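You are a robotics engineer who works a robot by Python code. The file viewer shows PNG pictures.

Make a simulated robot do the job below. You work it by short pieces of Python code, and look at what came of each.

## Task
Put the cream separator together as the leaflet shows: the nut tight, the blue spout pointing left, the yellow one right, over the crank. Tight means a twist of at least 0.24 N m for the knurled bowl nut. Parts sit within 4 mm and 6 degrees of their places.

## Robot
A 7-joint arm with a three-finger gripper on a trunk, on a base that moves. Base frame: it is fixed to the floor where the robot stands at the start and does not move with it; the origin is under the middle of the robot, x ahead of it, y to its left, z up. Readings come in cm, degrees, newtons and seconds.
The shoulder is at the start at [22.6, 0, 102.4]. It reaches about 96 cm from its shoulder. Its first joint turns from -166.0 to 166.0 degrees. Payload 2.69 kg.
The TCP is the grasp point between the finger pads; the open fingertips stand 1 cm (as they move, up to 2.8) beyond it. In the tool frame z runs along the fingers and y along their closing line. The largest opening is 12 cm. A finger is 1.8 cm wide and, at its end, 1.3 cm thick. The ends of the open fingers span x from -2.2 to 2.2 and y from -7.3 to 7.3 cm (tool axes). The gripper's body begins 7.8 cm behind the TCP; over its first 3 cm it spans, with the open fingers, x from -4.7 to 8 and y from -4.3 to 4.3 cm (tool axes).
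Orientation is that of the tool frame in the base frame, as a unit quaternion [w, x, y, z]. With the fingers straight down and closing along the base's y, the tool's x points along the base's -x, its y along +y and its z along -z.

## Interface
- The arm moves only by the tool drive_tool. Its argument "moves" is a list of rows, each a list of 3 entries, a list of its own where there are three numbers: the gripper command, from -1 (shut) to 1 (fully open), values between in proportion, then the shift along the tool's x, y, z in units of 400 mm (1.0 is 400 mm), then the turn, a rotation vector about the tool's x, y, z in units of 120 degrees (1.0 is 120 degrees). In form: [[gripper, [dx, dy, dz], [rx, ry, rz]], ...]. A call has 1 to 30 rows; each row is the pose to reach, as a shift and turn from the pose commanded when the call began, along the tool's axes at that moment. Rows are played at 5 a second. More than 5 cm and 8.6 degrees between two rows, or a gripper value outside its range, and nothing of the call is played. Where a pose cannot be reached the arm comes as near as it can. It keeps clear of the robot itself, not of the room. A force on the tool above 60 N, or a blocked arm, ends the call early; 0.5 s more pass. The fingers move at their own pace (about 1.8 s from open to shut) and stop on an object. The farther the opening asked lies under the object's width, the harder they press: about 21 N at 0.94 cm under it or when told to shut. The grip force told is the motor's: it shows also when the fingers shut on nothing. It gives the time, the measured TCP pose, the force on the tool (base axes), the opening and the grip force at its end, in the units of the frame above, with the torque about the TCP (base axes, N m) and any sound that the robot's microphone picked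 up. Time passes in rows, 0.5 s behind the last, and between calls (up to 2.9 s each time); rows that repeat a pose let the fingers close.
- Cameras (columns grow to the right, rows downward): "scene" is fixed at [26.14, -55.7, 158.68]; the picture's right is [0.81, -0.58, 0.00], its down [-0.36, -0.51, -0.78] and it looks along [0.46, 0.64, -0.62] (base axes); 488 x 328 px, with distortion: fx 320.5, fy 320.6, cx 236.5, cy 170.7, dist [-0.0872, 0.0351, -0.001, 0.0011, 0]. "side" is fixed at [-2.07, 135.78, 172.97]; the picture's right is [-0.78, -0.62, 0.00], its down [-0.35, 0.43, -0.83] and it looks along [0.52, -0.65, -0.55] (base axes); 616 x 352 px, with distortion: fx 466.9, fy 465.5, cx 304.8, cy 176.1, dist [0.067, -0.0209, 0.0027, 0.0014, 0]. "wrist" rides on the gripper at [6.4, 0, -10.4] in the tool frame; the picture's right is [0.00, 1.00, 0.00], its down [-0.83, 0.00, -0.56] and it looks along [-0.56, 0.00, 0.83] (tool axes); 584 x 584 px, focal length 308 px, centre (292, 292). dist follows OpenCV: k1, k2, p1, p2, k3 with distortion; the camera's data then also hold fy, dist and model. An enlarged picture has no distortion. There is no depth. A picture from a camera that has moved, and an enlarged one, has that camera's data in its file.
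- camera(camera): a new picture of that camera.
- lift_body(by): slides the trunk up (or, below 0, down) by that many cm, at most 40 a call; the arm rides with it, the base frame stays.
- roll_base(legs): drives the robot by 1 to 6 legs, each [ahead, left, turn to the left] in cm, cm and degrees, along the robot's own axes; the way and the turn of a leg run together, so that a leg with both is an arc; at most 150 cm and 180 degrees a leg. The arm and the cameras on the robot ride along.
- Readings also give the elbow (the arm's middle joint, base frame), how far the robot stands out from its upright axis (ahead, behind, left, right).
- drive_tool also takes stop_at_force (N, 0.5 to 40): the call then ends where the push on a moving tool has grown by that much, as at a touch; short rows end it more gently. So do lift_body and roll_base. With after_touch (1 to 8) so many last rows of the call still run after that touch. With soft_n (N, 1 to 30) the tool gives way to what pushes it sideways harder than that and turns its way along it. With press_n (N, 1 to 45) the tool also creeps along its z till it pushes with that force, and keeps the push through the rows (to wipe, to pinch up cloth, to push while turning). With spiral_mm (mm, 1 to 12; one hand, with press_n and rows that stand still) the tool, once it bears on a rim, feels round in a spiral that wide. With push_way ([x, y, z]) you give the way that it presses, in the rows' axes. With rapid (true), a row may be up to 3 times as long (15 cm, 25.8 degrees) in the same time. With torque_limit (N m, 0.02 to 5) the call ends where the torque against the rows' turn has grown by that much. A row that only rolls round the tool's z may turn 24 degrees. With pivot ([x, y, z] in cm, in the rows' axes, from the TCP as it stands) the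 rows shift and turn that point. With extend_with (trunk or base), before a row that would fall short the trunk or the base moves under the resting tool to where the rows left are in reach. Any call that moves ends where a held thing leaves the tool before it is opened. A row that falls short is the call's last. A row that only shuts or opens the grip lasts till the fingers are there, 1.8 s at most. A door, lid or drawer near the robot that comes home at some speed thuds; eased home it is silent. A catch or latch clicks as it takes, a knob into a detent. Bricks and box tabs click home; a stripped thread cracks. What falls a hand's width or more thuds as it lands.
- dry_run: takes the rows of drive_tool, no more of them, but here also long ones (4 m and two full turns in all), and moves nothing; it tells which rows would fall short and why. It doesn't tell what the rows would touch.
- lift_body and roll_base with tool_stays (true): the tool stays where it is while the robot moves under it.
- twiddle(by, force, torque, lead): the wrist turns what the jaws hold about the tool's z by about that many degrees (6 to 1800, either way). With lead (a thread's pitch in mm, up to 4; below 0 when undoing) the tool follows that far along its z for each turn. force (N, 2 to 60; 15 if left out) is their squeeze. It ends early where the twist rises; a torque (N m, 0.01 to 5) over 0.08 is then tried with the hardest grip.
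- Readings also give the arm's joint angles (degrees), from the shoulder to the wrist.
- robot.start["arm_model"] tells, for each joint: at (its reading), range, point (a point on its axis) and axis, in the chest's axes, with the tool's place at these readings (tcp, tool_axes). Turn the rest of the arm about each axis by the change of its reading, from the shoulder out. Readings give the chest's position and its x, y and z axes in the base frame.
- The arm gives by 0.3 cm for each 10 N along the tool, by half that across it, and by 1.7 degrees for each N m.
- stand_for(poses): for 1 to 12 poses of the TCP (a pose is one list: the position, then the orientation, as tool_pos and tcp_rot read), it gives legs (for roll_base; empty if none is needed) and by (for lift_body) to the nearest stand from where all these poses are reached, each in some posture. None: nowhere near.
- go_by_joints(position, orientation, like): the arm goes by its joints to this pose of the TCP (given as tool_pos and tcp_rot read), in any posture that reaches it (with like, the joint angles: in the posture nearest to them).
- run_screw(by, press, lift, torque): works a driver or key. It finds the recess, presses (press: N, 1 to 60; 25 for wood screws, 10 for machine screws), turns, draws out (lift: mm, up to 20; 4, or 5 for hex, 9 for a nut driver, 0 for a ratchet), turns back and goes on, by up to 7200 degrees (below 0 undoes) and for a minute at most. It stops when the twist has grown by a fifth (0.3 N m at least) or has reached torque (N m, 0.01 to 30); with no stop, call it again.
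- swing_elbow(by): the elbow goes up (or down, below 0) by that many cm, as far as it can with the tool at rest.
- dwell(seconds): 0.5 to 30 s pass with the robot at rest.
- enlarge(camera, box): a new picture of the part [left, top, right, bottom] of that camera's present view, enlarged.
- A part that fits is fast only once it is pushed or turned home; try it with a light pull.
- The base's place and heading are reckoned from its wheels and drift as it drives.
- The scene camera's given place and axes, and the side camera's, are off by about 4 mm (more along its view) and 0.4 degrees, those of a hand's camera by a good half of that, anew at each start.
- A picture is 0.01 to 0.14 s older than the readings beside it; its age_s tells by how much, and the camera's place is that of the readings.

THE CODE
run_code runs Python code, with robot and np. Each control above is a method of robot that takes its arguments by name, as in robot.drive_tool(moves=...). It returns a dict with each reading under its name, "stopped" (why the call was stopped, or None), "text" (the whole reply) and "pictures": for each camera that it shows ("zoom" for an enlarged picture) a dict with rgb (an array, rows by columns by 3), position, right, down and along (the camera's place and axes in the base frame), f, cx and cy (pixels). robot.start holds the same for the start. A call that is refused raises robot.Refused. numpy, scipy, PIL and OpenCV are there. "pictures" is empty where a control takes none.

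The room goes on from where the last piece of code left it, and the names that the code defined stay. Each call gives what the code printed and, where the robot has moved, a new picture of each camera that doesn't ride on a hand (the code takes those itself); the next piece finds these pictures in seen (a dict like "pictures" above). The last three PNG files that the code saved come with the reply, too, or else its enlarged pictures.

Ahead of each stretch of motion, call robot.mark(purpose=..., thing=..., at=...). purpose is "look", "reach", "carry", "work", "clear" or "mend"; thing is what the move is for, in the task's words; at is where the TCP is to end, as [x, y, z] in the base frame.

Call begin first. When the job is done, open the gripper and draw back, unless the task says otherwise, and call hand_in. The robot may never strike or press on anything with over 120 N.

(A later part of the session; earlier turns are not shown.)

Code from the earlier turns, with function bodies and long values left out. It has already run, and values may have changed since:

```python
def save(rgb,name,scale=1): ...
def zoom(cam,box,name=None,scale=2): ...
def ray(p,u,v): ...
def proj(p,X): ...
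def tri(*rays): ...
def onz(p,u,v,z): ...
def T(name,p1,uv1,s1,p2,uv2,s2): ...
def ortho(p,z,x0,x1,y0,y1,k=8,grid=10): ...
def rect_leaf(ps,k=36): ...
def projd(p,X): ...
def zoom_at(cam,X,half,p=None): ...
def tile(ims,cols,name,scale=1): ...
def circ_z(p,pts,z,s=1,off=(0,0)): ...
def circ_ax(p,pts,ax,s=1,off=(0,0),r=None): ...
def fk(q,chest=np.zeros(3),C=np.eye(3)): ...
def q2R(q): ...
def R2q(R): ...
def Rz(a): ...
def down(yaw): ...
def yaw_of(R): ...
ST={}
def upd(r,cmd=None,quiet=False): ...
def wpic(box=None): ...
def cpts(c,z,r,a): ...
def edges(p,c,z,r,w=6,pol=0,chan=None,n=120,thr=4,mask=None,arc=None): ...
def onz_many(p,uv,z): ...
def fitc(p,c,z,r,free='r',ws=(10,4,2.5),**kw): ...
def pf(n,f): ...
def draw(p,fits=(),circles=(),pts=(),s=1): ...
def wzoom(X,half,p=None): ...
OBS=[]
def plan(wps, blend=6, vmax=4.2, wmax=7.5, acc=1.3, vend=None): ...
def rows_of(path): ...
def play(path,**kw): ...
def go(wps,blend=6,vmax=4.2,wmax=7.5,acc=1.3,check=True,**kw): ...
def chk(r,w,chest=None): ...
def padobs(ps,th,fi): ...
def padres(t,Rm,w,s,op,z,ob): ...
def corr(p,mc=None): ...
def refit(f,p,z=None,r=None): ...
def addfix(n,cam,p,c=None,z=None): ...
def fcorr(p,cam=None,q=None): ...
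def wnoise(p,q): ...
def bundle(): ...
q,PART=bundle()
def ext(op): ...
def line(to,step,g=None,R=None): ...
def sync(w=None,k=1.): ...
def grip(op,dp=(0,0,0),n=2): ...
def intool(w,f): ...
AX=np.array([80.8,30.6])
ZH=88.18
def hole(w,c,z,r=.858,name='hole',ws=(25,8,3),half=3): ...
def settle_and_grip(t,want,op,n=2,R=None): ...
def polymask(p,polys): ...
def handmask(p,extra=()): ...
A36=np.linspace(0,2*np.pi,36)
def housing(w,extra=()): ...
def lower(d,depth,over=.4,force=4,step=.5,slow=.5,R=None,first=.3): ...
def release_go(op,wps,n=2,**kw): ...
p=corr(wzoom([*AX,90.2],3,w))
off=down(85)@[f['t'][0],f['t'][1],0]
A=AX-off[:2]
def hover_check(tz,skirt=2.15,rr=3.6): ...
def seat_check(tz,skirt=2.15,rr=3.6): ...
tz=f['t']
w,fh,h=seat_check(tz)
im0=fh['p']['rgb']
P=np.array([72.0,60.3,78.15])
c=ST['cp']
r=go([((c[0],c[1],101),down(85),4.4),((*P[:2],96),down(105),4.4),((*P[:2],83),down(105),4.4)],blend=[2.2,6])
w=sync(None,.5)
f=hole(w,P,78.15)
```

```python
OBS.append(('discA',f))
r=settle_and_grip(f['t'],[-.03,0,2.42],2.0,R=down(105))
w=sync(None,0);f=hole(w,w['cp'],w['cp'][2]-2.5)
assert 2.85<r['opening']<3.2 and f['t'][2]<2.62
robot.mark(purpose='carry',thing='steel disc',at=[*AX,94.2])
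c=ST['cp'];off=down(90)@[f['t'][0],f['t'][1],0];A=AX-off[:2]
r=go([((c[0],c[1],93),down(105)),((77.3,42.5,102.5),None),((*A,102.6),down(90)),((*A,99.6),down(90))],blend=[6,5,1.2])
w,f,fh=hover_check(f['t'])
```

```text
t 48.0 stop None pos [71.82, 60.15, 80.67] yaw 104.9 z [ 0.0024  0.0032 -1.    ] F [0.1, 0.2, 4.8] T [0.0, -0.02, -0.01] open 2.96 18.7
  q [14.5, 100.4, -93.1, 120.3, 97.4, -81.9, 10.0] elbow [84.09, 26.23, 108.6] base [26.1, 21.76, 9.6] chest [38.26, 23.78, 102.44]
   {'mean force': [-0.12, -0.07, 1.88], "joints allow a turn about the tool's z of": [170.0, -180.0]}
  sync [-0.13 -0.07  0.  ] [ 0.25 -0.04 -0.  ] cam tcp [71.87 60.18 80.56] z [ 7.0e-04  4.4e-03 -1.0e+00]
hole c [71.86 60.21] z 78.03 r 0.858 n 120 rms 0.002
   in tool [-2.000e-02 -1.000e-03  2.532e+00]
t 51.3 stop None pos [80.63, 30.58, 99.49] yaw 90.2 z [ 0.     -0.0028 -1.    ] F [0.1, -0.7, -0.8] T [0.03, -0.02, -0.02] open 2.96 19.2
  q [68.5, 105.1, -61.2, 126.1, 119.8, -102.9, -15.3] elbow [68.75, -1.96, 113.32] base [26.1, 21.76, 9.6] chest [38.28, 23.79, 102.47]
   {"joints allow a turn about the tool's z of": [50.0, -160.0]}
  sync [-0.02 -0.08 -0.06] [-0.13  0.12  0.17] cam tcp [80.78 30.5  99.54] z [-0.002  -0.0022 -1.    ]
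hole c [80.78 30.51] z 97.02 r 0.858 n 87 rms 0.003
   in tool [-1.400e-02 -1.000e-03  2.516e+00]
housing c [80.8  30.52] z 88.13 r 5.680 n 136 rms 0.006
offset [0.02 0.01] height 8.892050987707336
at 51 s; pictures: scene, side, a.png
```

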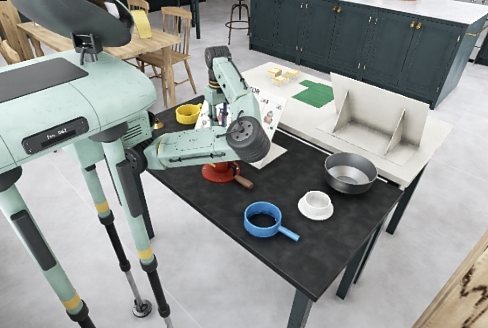

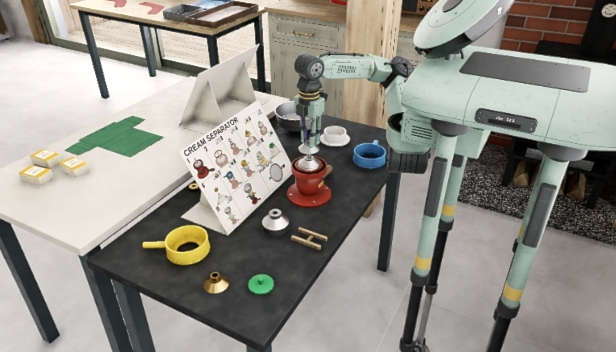

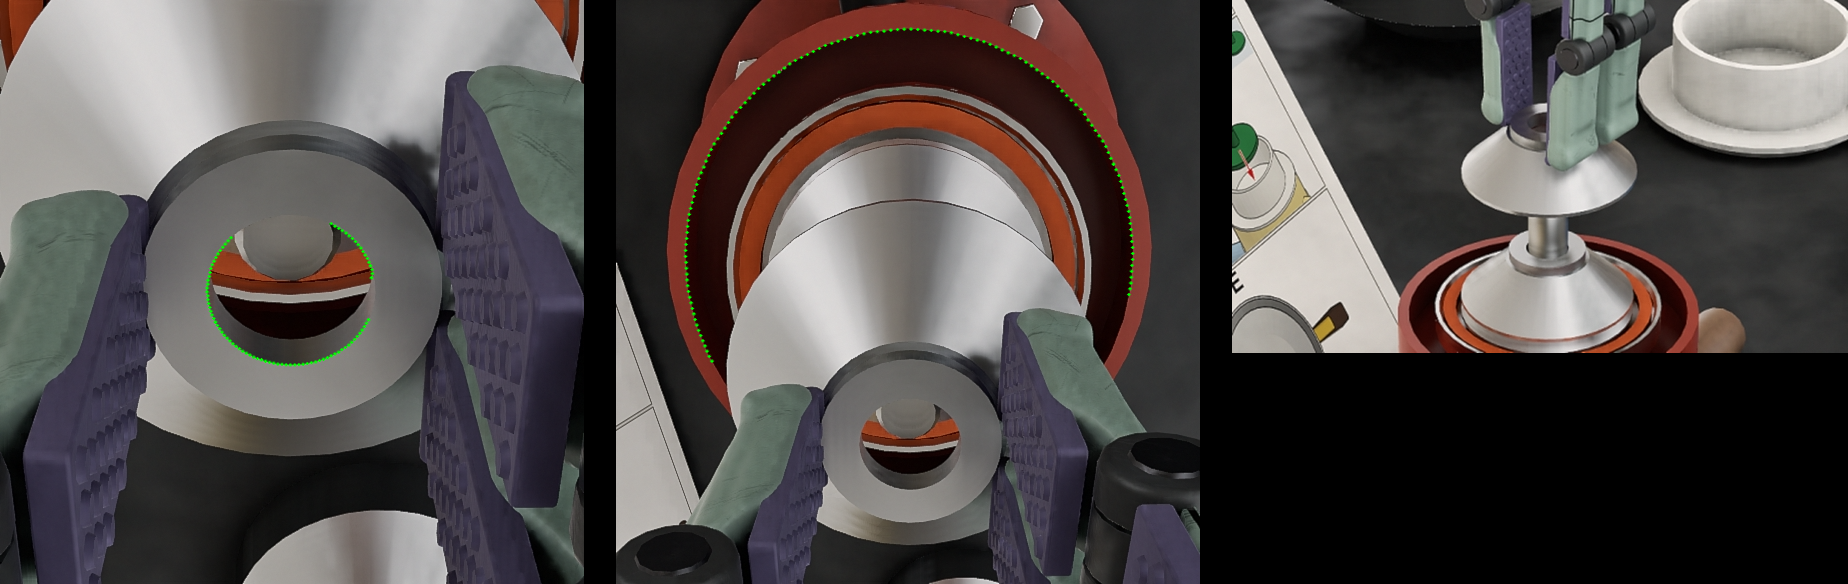

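```python
tz=f['t'];OBS.append(('hin',fh))
r=lower(fh['c']-f['c'],5.4,R=down(90))
w,fh,h=seat_check(tz);im0=fh['p']['rgb']
assert h<3.9
robot.mark(purpose='clear',thing='steel disc',at=list(ST['p']))
r=grip(4.2,n=1)
P=np.array([74.8,79.75,79.2])
robot.mark(purpose='reach',thing='brass top disc',at=[*P[:2],81.1])
c=ST['cp']
r=go([((c[0],c[1],101),down(90),4.2),((*P[:2],96),down(105),4.2),((*P[:2],84),down(105),4.2)],blend=[2.2,6])
w=sync(None,.5);f=hole(w,P,79.2)
tile([im0,w['rgb'],draw(f['p'],[f]),zoom_at('scene',[*AX,95],9)['rgb']],2,'a.png',1.2)
```

```text
t 54.8 stop stopped in row 15: the force on the tool changed by as much as was asked; the commanded pose now lies on the row's line, as far along as the tool got pos [80.8, 30.53, 94.51] yaw 90.2 z [ 0.     -0.0028 -1.    ] F [1.0, 0.4, 0.3] T [0.0, -0.01, 0.01] open 2.96 19.1
  q [69.1, 101.6, -67.1, 130.5, 113.9, -99.2, -14.5] elbow [68.99, -2.73, 110.97] base [26.1, 21.76, 9.6] chest [38.24, 23.86, 102.42]
   {"joints allow a turn about the tool's z of": [80.0, -160.0], 'stopped in row 15': "the force on the tool changed by as much as was asked; the commanded pose now lies on the row's line, as far along as the tool got"}
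  sync [0.02 0.07 0.11] [ 0.12  0.02 -0.02] cam tcp [80.82 30.6  94.62] z [-3.e-04 -8.e-04 -1.e+00]
housing c [80.83 30.64] z 88.32 r 5.680 n 150 rms 0.006
top above housing 3.7750374366339514
t 55.6 stop None pos [80.8, 30.53, 94.51] yaw 90.2 z [ 0.     -0.0028 -1.    ] F [-0.6, 0.2, 0.1] T [0.02, -0.01, 0.0] open 4.2 0.2
  q [69.2, 101.6, -67.1, 130.6, 113.9, -99.2, -14.5] elbow [68.99, -2.73, 110.97] base [26.1, 21.76, 9.6] chest [38.25, 23.86, 102.43]
   {'mean force': [-0.01, -0.09, 0.17], "joints allow a turn about the tool's z of": [80.0, -160.0]}
t 59.8 stop None pos [74.91, 79.87, 84.01] yaw 104.7 z [ 0.0012  0.0016 -1.    ] F [0.3, -0.7, -0.5] T [-0.01, -0.04, 0.0] open 4.2 0.0
  q [-15.4, 99.1, -93.6, 76.9, 99.6, -88.6, -2.9] elbow [78.69, 43.82, 107.86] base [26.1, 21.76, 9.6] chest [38.25, 23.86, 102.44]
   {"joints allow a turn about the tool's z of": [180.0, -170.0]}
  sync [ 0.22  0.02 -0.09] [-0.15 -0.02 -0.19] cam tcp [75.02 79.77 83.91] z [ 3.0e-04 -2.6e-03 -1.0e+00]
hole c [74.79 79.6 ] z 79.24 r 0.858 n 120 rms 0.001
   in tool [0.094 0.273 4.671]
at 60 s; pictures: scene, side, a.png
```

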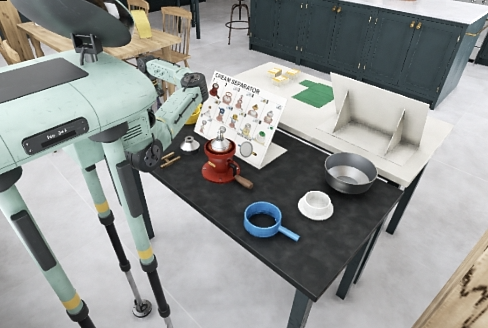

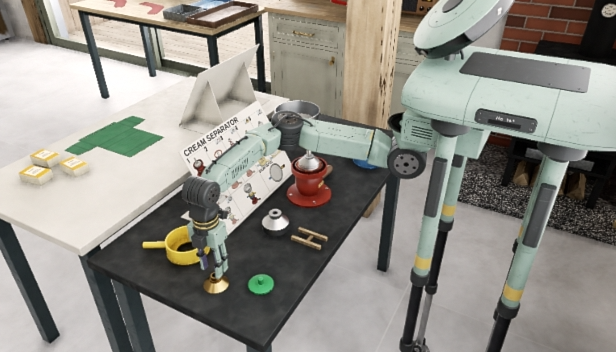

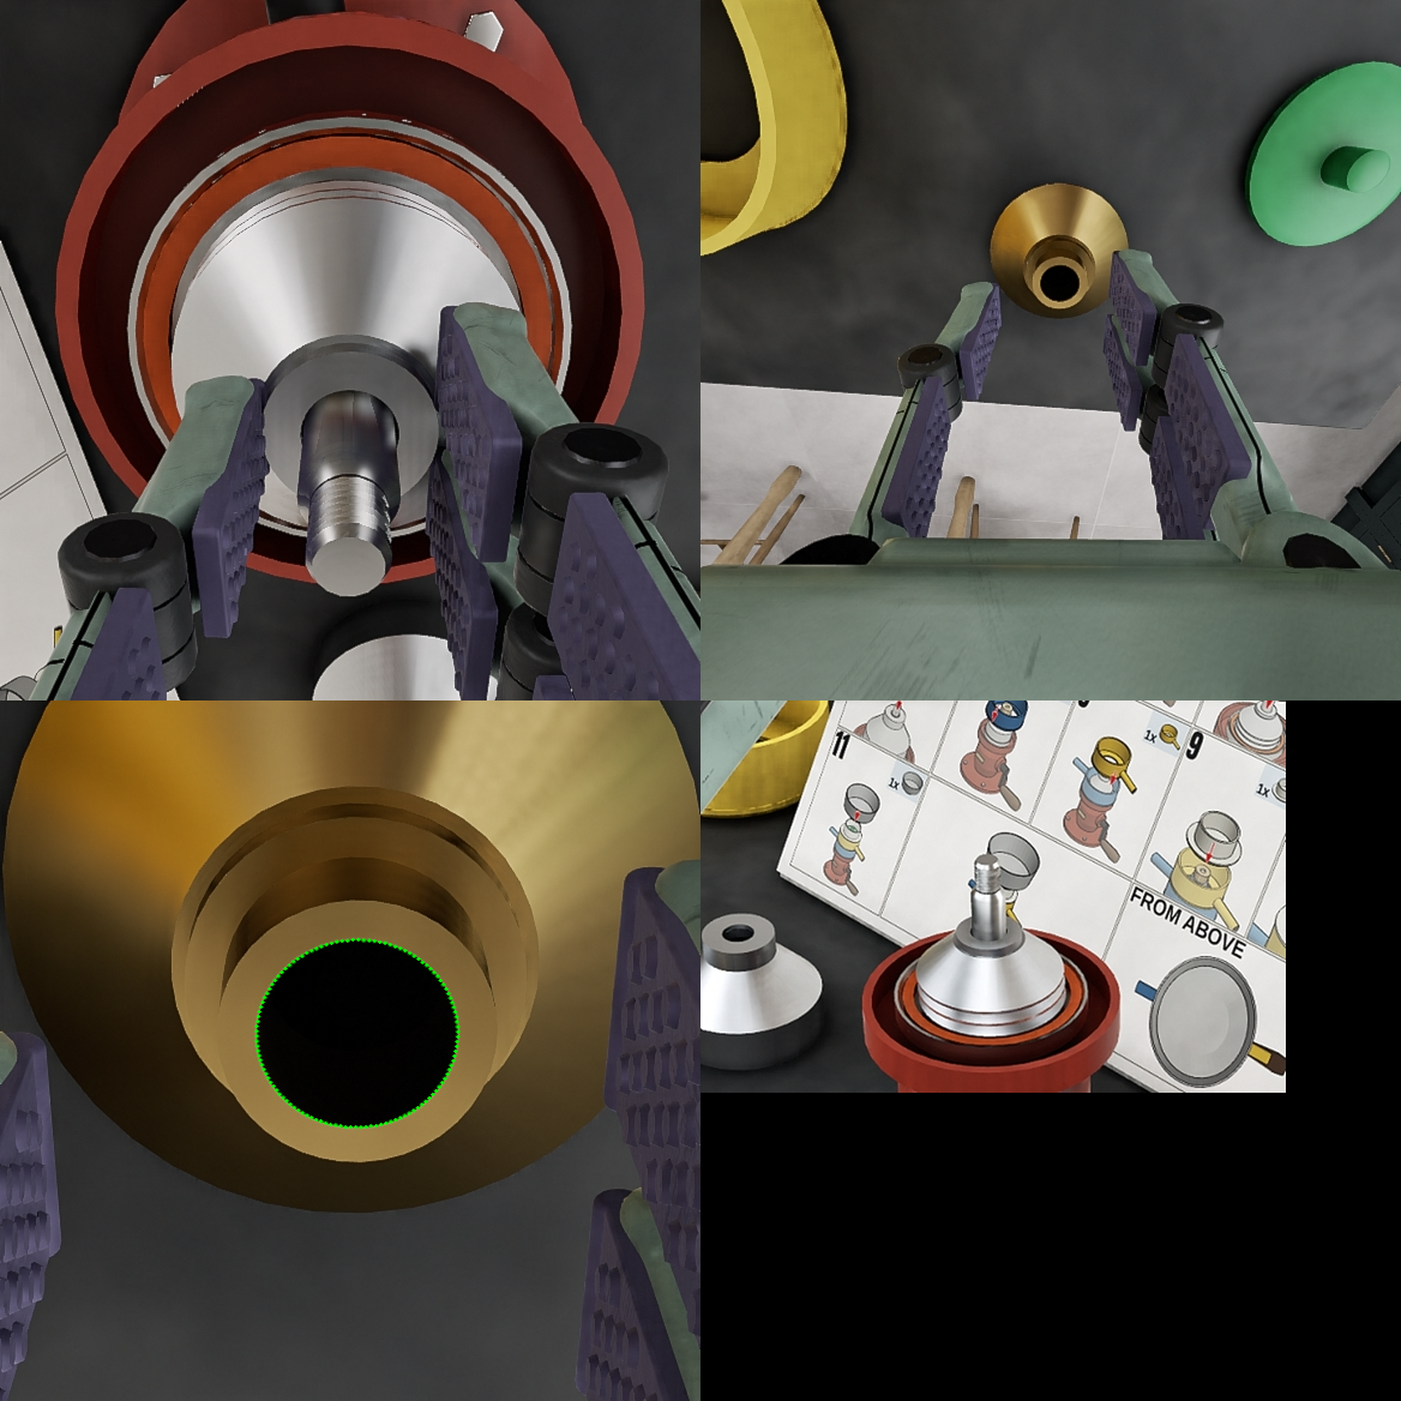

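```python
OBS.append(('brass',f))
Xg=onz(w,(1335-701)/1.2,154/1.2,76.5);fg=pf('green',fitc(w,Xg,76.5,3.53,chan=[-1,1,0],pol=-1,ws=(14,6,2)));GREEN=fg['c'].copy()
r=settle_and_grip(f['t'],[-.02,0,1.85],1.3,R=down(105))
w=sync(None,0);f=hole(w,w['cp'],w['cp'][2]-1.87)
assert 2.0<r['opening']<2.6 and f['t'][2]<2.2
robot.mark(purpose='carry',thing='brass top disc',at=[*AX,95.4])
c=ST['cp'];off=down(90)@[f['t'][0],f['t'][1],0];A=AX-off[:2]
r=go([((c[0],c[1],93),down(105)),((78.5,48,103),None),((*A,103),down(90)),((*A,99.9),down(90))],blend=[6,6,1.2])
w,f,fh=hover_check(f['t'],3.3)
```

```text
green c [64.48 72.38] z 76.50 r 3.533 n 86 rms 0.012
t 61.8 stop None pos [74.8, 79.6, 81.18] yaw 104.7 z [ 0.0012  0.0016 -1.    ] F [-0.2, 0.0, -0.3] T [0.03, -0.01, -0.01] open 2.31 20.0
  q [-14.9, 96.6, -94.7, 78.3, 97.4, -86.9, -2.1] elbow [79.13, 44.03, 106.36] base [26.1, 21.76, 9.6] chest [38.25, 23.86, 102.44]
   {'mean force': [-0.13, 0.01, 0.05], "joints allow a turn about the tool's z of": [190.0, -170.0]}
  sync [ 0.09 -0.02 -0.08] [-0.17  0.01 -0.23] cam tcp [74.76 79.56 81.05] z [-2.e-04 -3.e-03 -1.e+00]
hole c [74.73 79.65] z 79.21 r 0.858 n 120 rms 0.001
   in tool [-0.104  0.002  1.839]
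t 65.9 stop None pos [80.76, 30.41, 99.85] yaw 90.0 z [ 0.0014  0.0042 -1.    ] F [-0.3, -0.4, -1.9] T [0.02, -0.01, -0.02] open 2.31 20.2
  q [70.0, 107.2, -61.7, 125.9, 121.0, -100.8, -16.9] elbow [67.92, -2.34, 114.57] base [26.1, 21.76, 9.6] chest [38.25, 23.86, 102.46]
   {"joints allow a turn about the tool's z of": [40.0, -160.0]}
  sync [ 0.05 -0.12 -0.1 ] [0.27 0.01 0.14] cam tcp [80.85 30.38 99.8 ] z [-3.0e-04  4.8e-03 -1.0e+00]
hole c [80.85 30.47] z 98.01 r 0.858 n 99 rms 0.002
   in tool [-0.082  0.002  1.786]
housing c [80.85 30.5 ] z 88.21 r 5.680 n 143 rms 0.006
offset [0.   0.03] height 9.805426608608258
at 66 s; pictures: scene, side, a.png
```

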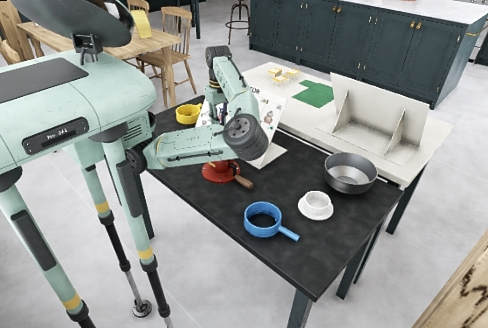

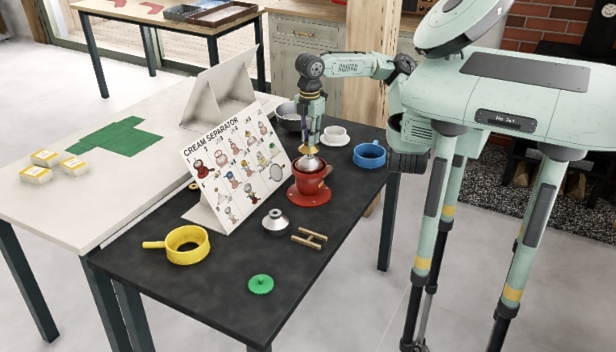

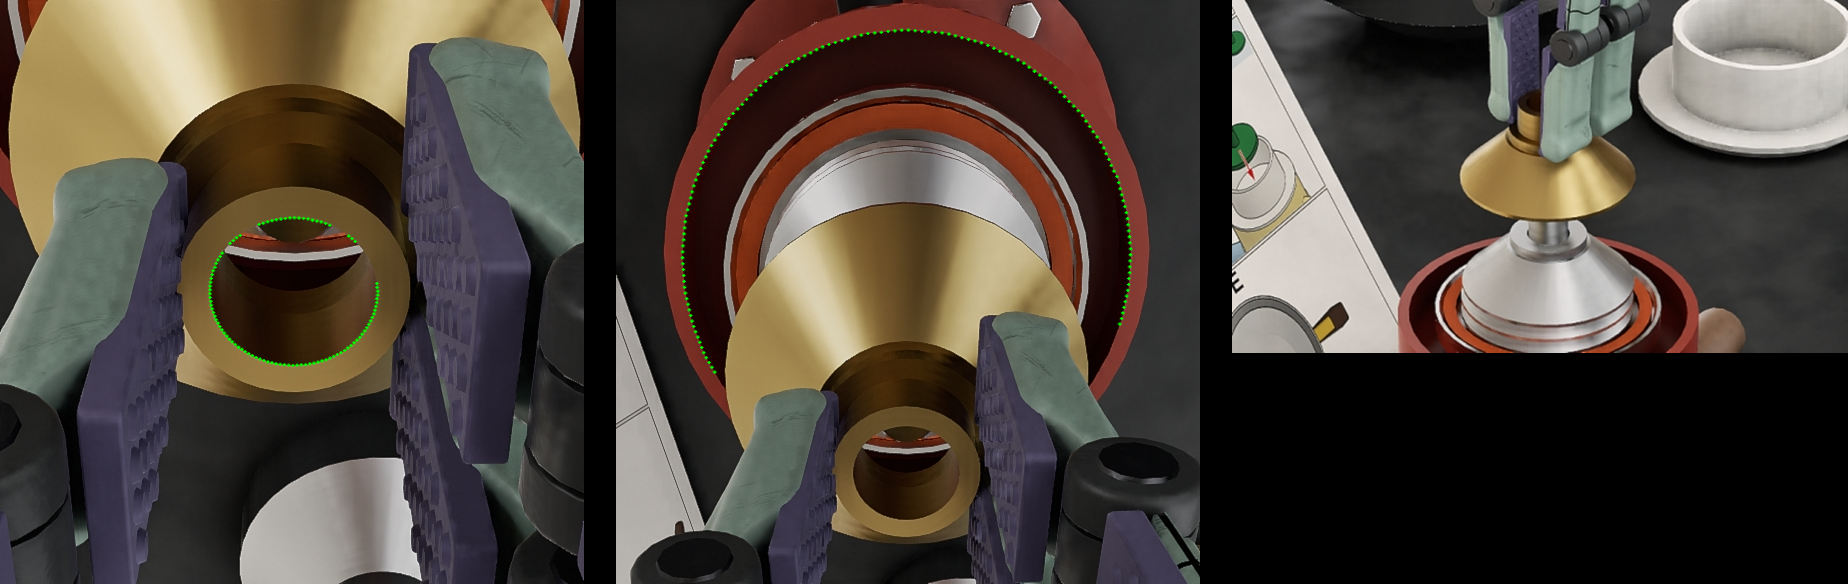

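```python
tz=f['t'];OBS.append(('hin',fh))
r=lower(fh['c']-f['c'],4.4,R=down(90))
w,fh,h=seat_check(tz,3.3);im0=fh['p']['rgb']
assert h<5.85
robot.mark(purpose='clear',thing='brass top disc',at=list(ST['p']))
r=grip(3.8,n=1)
P=np.array([78.05,51.3,81.85])
robot.mark(purpose='reach',thing='bowl hood',at=[*P[:2],83.7])
c=ST['cp']
r=go([((c[0],c[1],101),down(90),4.6),((*P[:2],98),down(100),5.4),((*P[:2],86.3),down(100),5.4)],blend=[2.2,5])
w=sync(None,.5);f=hole(w,P,P[2])
tile([im0,w['rgb'],draw(f['p'],[f]),zoom_at('side',[*AX,92],6)['rgb']],2,'a.png',1.2)
```

```text
t 69.1 stop stopped in row 14: the force on the tool changed by as much as was asked; the commanded pose now lies on the row's line, as far along as the tool got pos [80.76, 30.49, 95.57] yaw 90.0 z [ 0.0014  0.0042 -1.    ] F [0.0, -0.8, -0.1] T [0.01, -0.03, 0.04] open 2.31 20.3
  q [70.4, 104.5, -66.6, 129.6, 116.3, -97.5, -16.1] elbow [68.3, -2.82, 112.69] base [26.09, 21.76, 9.6] chest [38.24, 23.86, 102.4]
   {"joints allow a turn about the tool's z of": [60.0, -160.0], 'stopped in row 14': "the force on the tool changed by as much as was asked; the commanded pose now lies on the row's line, as far along as the tool got"}
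  sync [0.06 0.   0.08] [0.1  0.05 0.15] cam tcp [80.82 30.49 95.65] z [ 6.e-04  6.e-03 -1.e+00]
housing c [80.79 30.59] z 88.26 r 5.680 n 157 rms 0.007
top above housing 5.600654083201675
t 69.9 stop None pos [80.61, 30.59, 95.63] yaw 89.7 z [ 0.0014  0.0071 -1.    ] F [-0.5, 0.0, -0.3] T [-0.02, -0.01, -0.01] open 3.75 0.1
  q [70.4, 104.7, -66.6, 129.8, 116.4, -97.4, -15.5] elbow [67.7, -3.03, 112.86] base [26.1, 21.76, 9.6] chest [38.25, 23.86, 102.4]
   {'mean force': [0.11, 0.0, 0.09], "joints allow a turn about the tool's z of": [60.0, -160.0]}
t 72.7 stop None pos [78.11, 51.33, 86.16] yaw 99.7 z [-6.000e-04 -1.000e-02 -9.999e-01] F [0.0, 0.2, 0.5] T [-0.02, 0.01, -0.05] open 5.47 0.0
  q [32.1, 102.5, -84.5, 123.4, 103.5, -88.2, 1.8] elbow [81.96, 15.55, 110.5] base [26.1, 21.76, 9.6] chest [38.27, 23.7, 102.25]
   {"joints allow a turn about the tool's z of": [170.0, -170.0]}
  sync [ 0.23  0.   -0.15] [-0.57  0.01 -0.22] cam tcp [78.28 51.3  86.15] z [-2.0e-04 -9.9e-03 -1.0e+00]
hole c [78.11 51.27] z 81.92 r 0.858 n 120 rms 0.001
   in tool [-0.043  0.161  4.227]
at 73 s; pictures: scene, side, a.png
```

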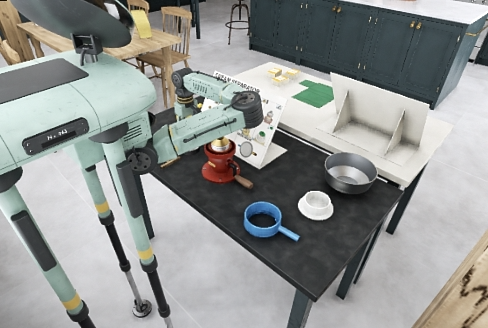

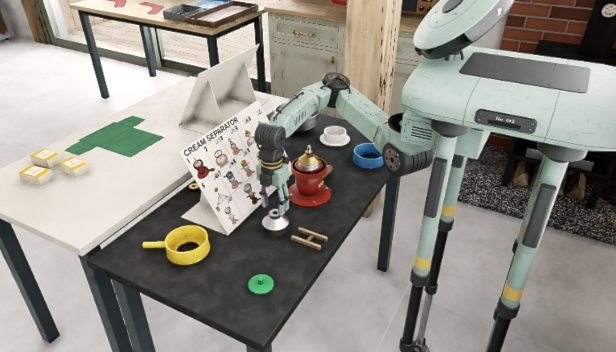

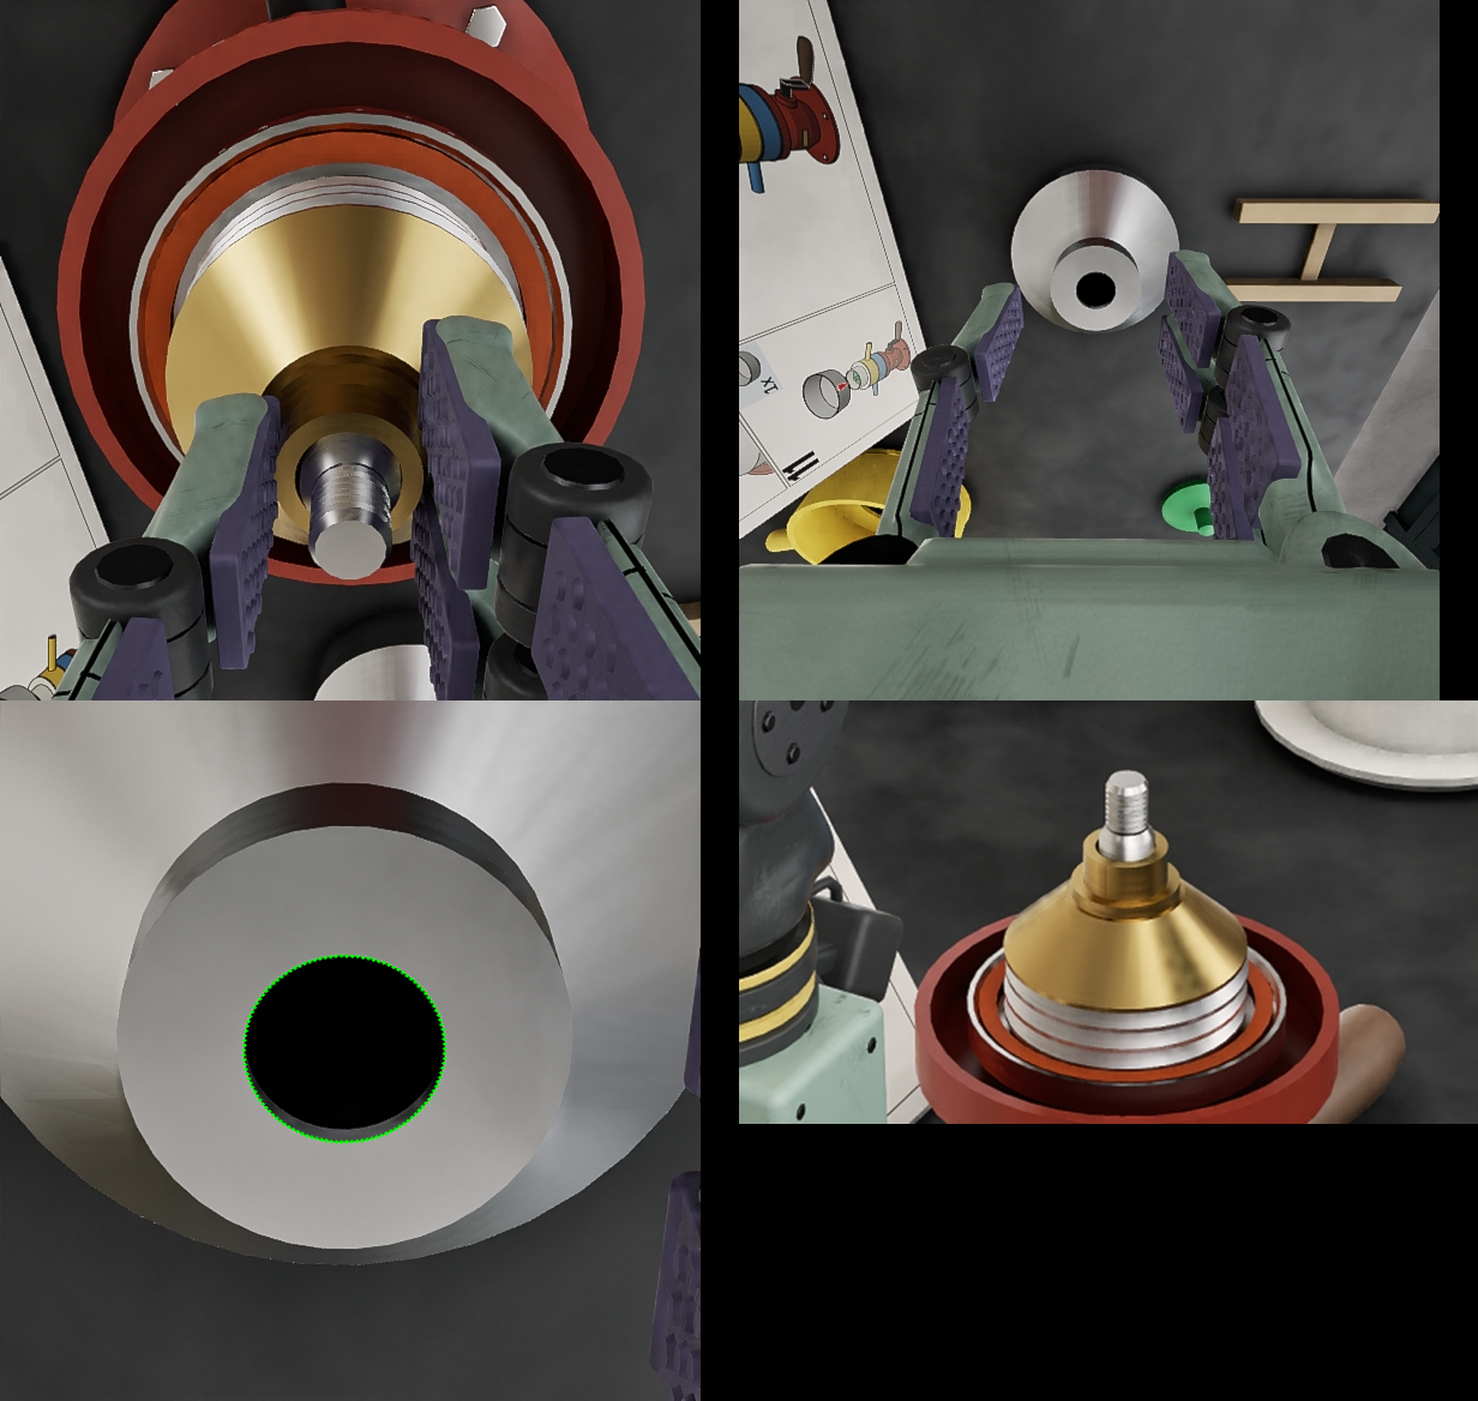

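```python
OBS.append(('hood',f));sync(w,.8)
r=settle_and_grip(f['t'],[-.02,0,1.75],2.7,R=down(100))
w=sync(None,0);f=hole(w,w['cp'],w['cp'][2]-1.77)
assert 3.5<r['opening']<4.1 and f['t'][2]<2.2
robot.mark(purpose='carry',thing='bowl hood',at=[*AX,96.1])
c=ST['cp'];off=down(90)@[f['t'][0],f['t'][1],0];A=AX-off[:2]
r=go([((c[0],c[1],104),down(100)),((*A,106),down(90)),((*A,100),down(90))],blend=[5,1.8])
w,f,fh=hover_check(f['t'],5.9,4.3)
fs=pf('shoulder',fitc(fh['p'],f['c'],f['z']-3.55,4.2,free='z',ws=(6,3),mask=handmask(fh['p']),arc=(170,370)))
```

```text
sync [ 0.12  0.   -0.08] [-0.28  0.   -0.11] cam tcp [78.28 51.3  86.15] z [-2.0e-04 -9.9e-03 -1.0e+00]
t 74.8 stop None pos [77.97, 51.13, 83.65] yaw 99.8 z [ 0.001   0.0043 -1.    ] F [0.3, -0.1, -0.3] T [0.01, 0.0, 0.01] open 3.82 20.7
  q [32.5, 100.2, -87.2, 124.9, 100.0, -86.3, 2.5] elbow [82.17, 15.35, 109.02] base [26.1, 21.76, 9.6] chest [38.27, 23.7, 102.26]
   {'mean force': [-0.11, 0.03, 0.36], "joints allow a turn about the tool's z of": [170.0, -170.0]}
  sync [-0.12 -0.09 -0.09] [ 0.11  0.11 -0.19] cam tcp [77.98 51.18 83.59] z [-0.0018  0.0019 -1.    ]
hole c [77.91 51.27] z 81.83 r 0.858 n 120 rms 0.001
   in tool [-0.093  0.052  1.762]
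t 78.0 stop None pos [80.64, 30.24, 100.01] yaw 90.0 z [-0.0042  0.0014 -1.    ] F [0.6, 0.3, -1.9] T [-0.03, -0.01, 0.03] open 3.82 21.2
  q [69.2, 105.6, -60.8, 125.8, 120.5, -102.9, -15.8] elbow [68.38, -2.14, 113.65] base [26.1, 21.76, 9.6] chest [38.26, 23.92, 102.31]
   {"joints allow a turn about the tool's z of": [50.0, -160.0]}
  sync [-0.26 -0.09  0.  ] [0.1  0.04 0.12] cam tcp [ 80.59  30.42 100.  ] z [-8.0e-04  1.7e-03 -1.0e+00]
hole c [80.53 30.51] z 98.24 r 0.858 n 118 rms 0.002
   in tool [-0.089  0.053  1.757]
housing c [80.72 30.67] z 88.32 r 5.680 n 127 rms 0.006
offset [0.18 0.16] height 9.9291019959023
shoulder c [80.53 30.46] z 94.78 r 4.200 n 86 rms 0.004
at 78 s; pictures: scene, side, a.png
```

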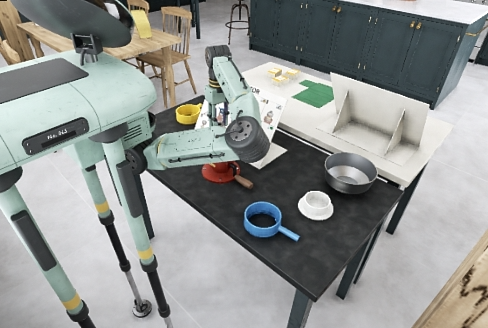

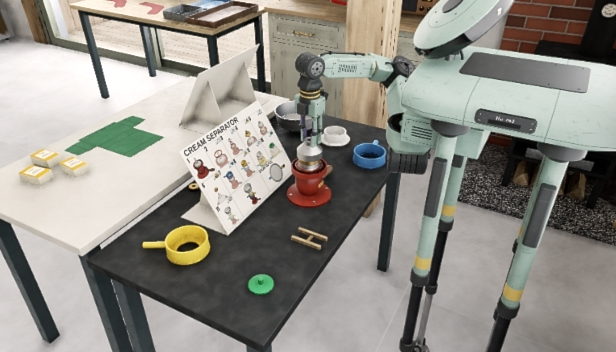

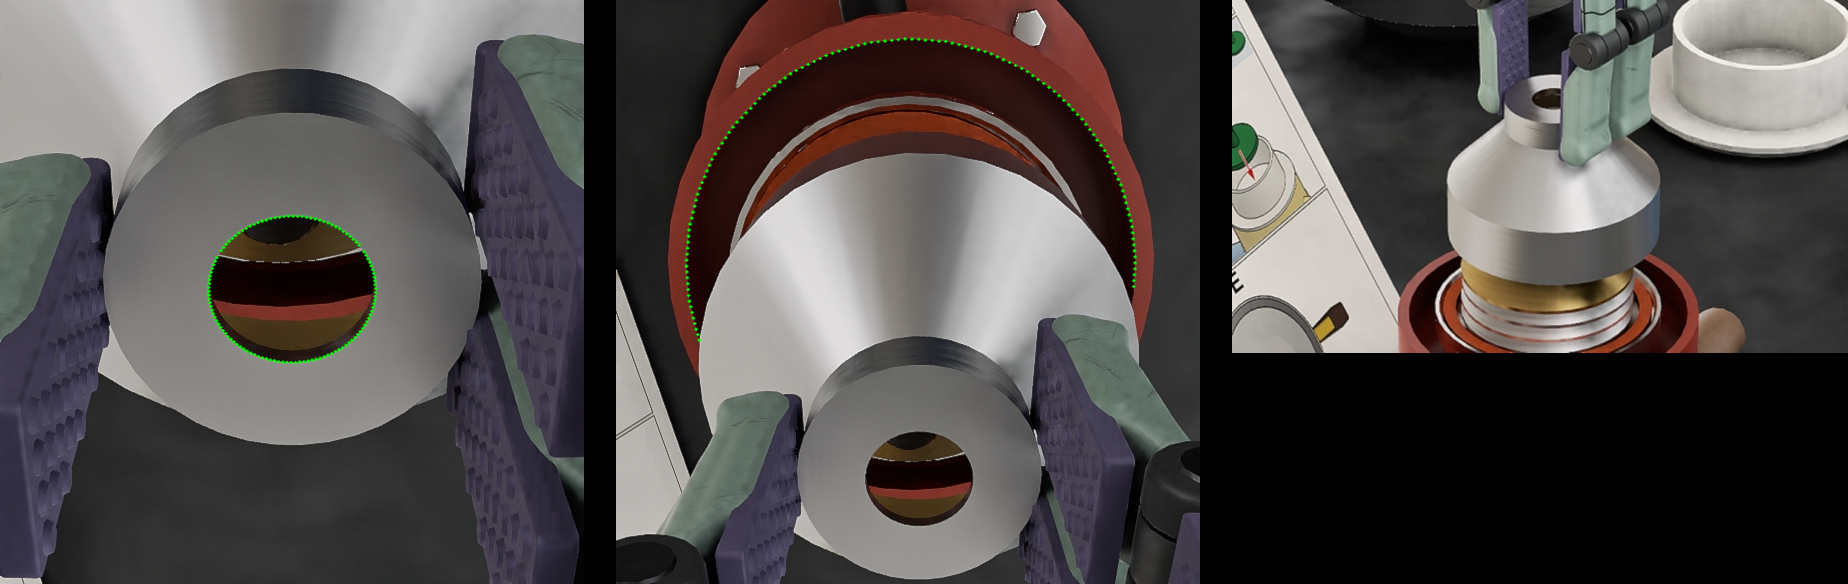

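```python
tz=f['t'];OBS.append(('hin',fh))
r=lower(fh['c']-f['c']+[0,.01],3.8,R=down(90),force=5)
w,fh,h=seat_check(tz,5.9,4.3)
tile([fh['p']['rgb'],zoom_at('side',[*AX,91],5)['rgb']],2,'a.png',1.4)
```

```text
t 81.2 stop stopped in row 13: the force on the tool changed by as much as was asked; the commanded pose now lies on the row's line, as far along as the tool got pos [80.83, 30.63, 96.34] yaw 90.0 z [-0.0028  0.0028 -1.    ] F [-0.8, -0.3, 0.8] T [0.01, -0.02, 0.03] open 3.82 21.3
  q [69.2, 103.3, -65.1, 129.0, 116.3, -99.9, -15.1] elbow [68.73, -2.43, 111.98] base [26.1, 21.76, 9.6] chest [38.26, 23.92, 102.3]
   {"joints allow a turn about the tool's z of": [70.0, -160.0], 'stopped in row 13': "the force on the tool changed by as much as was asked; the commanded pose now lies on the row's line, as far along as the tool got"}
  sync [-0.04 -0.04 -0.07] [0.03 0.04 0.15] cam tcp [80.79 30.59 96.27] z [-0.0036  0.0033 -1.    ]
housing c [80.72 30.58] z 88.25 r 5.680 n 127 rms 0.006
top above housing 6.266219160415275
at 81 s; pictures: scene, side, a.png
```

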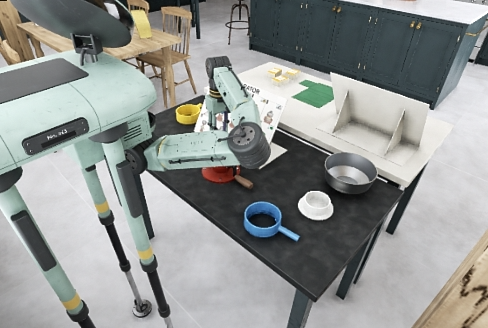

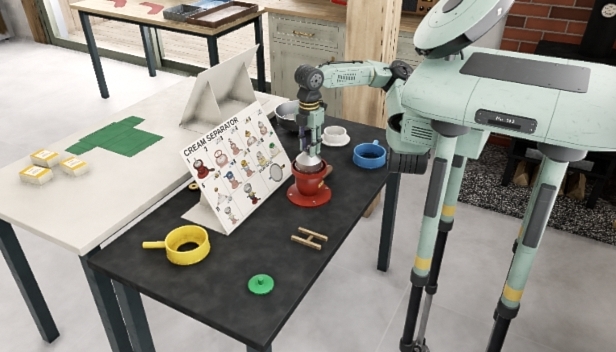

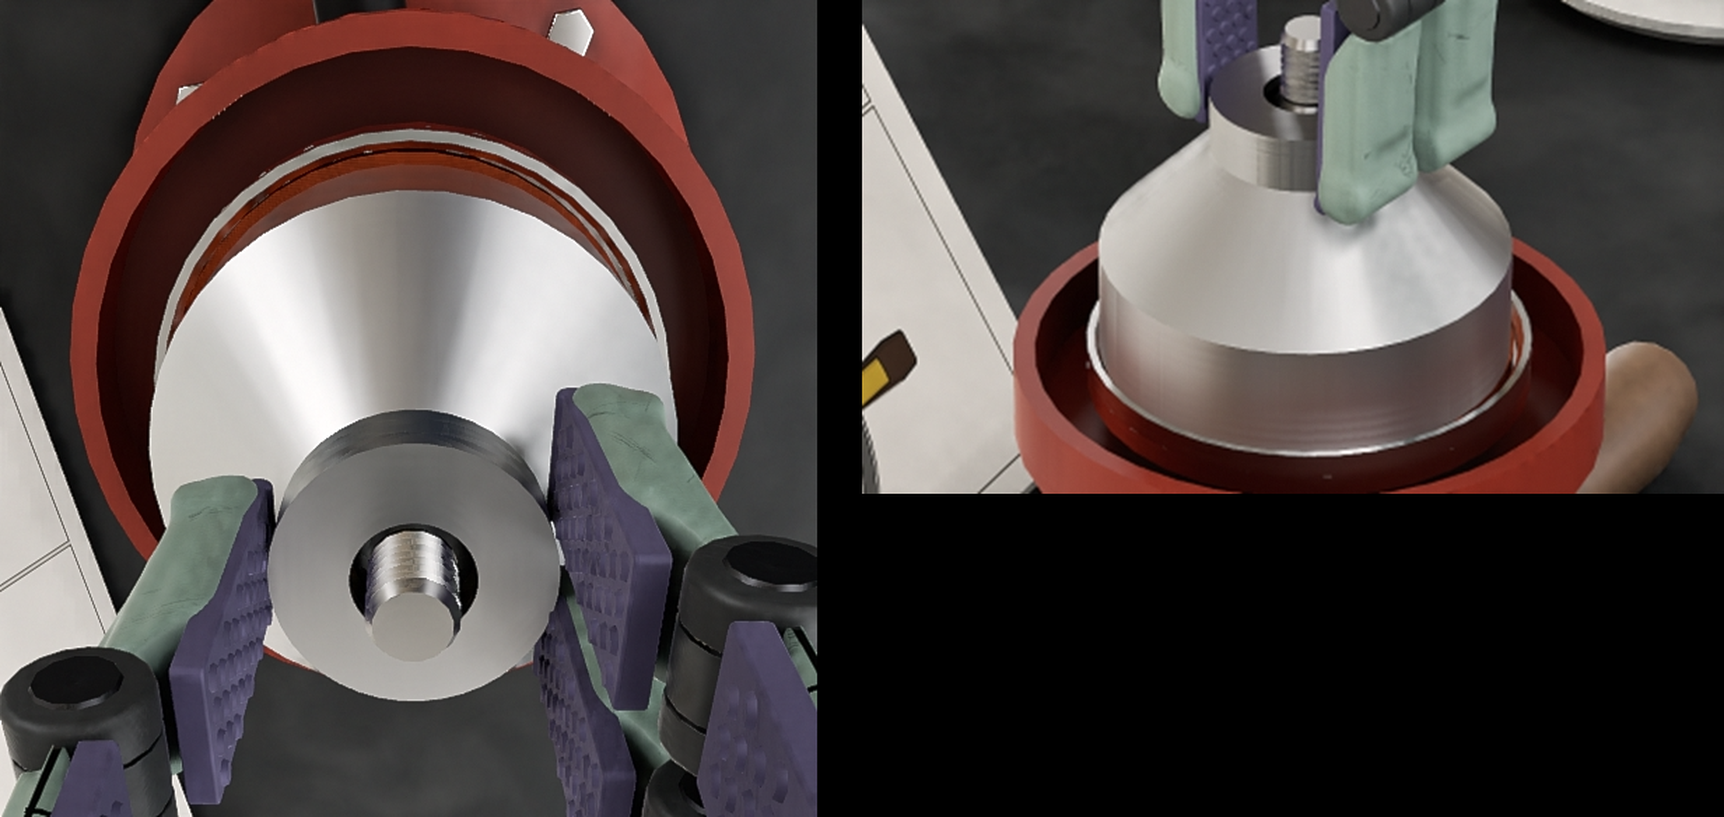

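```python
robot.mark(purpose='clear',thing='bowl hood',at=[*AX,101.5])
c=ST['cp']
r=release_go(5.6,[((c[0],c[1],101.5),down(90),5.6)],n=1)
w=sync(None,.5);fh=housing(w,[cpts(AX,ZH+2.6,4.3,A36)]);OBS.append(('hin',fh))
fs=pf('hood shoulder',fitc(fh['p'],fh['c'],fh['z']+2.6,4.2,free='z',ws=(6,3),mask=handmask(fh['p'])));print(fs['z']-fh['z'])
q,PART=bundle()
tile([draw(fh['p'],[fh,fs]),zoom('scene',[0,160,250,328])['rgb'],zoom('side',[340,195,616,352])['rgb'],zoom_at('side',[*AX,92],5)['rgb']],2,'a.png',1.3)
```

```text
t 83.0 stop None pos [80.82, 30.55, 101.41] yaw 90.0 z [-0.0014  0.0042 -1.    ] F [-0.8, 0.4, 0.2] T [-0.03, -0.01, -0.01] open 5.63 0.2
  q [68.5, 106.8, -59.4, 124.0, 121.9, -103.9, -16.0] elbow [68.31, -1.81, 114.7] base [26.09, 21.76, 9.6] chest [38.25, 23.92, 102.29]
   {"joints allow a turn about the tool's z of": [50.0, -160.0]}
  sync [ 0.08 -0.05 -0.12] [0.16 0.03 0.16] cam tcp [ 80.89  30.56 101.38] z [-5.0e-04  2.8e-03 -1.0e+00]
housing c [80.86 30.56] z 88.20 r 5.680 n 185 rms 0.006
hood shoulder c [80.84 30.64] z 91.05 r 4.200 n 116 rms 0.006
2.8501792958443843
cost 38.652016957478516 912 [0.6 0.1 0.3 0.1]
MC [ 0.244  0.033  0.163  0.124 -0.288 -0.138  0.891  1.299  1.774]
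scene [-0.36 -0.27 -0.28 -0.41 -0.15 -0.05] side [-0.07 -0.16 -0.1   0.2  -0.1   0.12]
[[ 0.06 -0.08 -0.01 -0.03 -0.02 -0.01]
 [-0.05 -0.02 -0.01 -0.    0.01  0.01]
 [ 0.01  0.04  0.01  0.01 -0.   -0.  ]
 [-0.05 -0.02 -0.01 -0.01  0.01  0.01]
 [ 0.02  0.04  0.04  0.02 -0.01 -0.  ]
 [ 0.09 -0.08 -0.06 -0.04 -0.03 -0.01]
 [-0.02  0.05 -0.01  0.02  0.01  0.  ]
 [-0.06  0.03 -0.03  0.01  0.02  0.01]
 [ 0.01 -0.1   0.1  -0.   -0.   -0.  ]
 [-0.03  0.   -0.    0.    0.01  0.  ]
 [ 0.02  0.09 -0.04  0.03 -0.01 -0.  ]
 [ 0.08  0.   -0.05 -0.01 -0.02 -0.01]
 [-0.01  0.11  0.02  0.   -0.01 -0.03]
 [-0.05  0.   -0.    0.    0.01  0.01]
 [ 0.09 -0.04 -0.04 -0.02 -0.02 -0.01]
 [-0.09  0.01  0.06  0.    0.05  0.01]
 [-0.01 -0.05  0.02 -0.01  0.    0.  ]]
ring [114.476  18.338  76.283   4.251] [0.04 0.04 0.06 0.01]
discB [90.375  4.94  78.164  0.857] [0.03 0.03 0.03 0.  ]
discC [100.362  16.483  78.164   0.856] [0.03 0.03 0.03 0.  ]
discA [71.982 60.197 78.165  0.851] [0.03 0.04 0.04 0.  ]
blue [76.305 -1.627 80.558  5.67 ] [0.03 0.03 0.04 0.01]
white [96.672 -7.015 80.354  4.176] [0.04 0.03 0.04 0.01]
hin [80.825 30.556 88.242  5.67 ] [0.02 0.02 0.03 0.01]
hood [78.059 51.28  81.86   0.86 ] [0.02 0.03 0.03 0.  ]
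brass [74.797 79.639 79.258  0.858] [0.04 0.05 0.04 0.01]
yellow [91.055 75.896 80.968  5.671] [0.04 0.05 0.04 0.01]
at 83 s; pictures: scene, side, a.png
```

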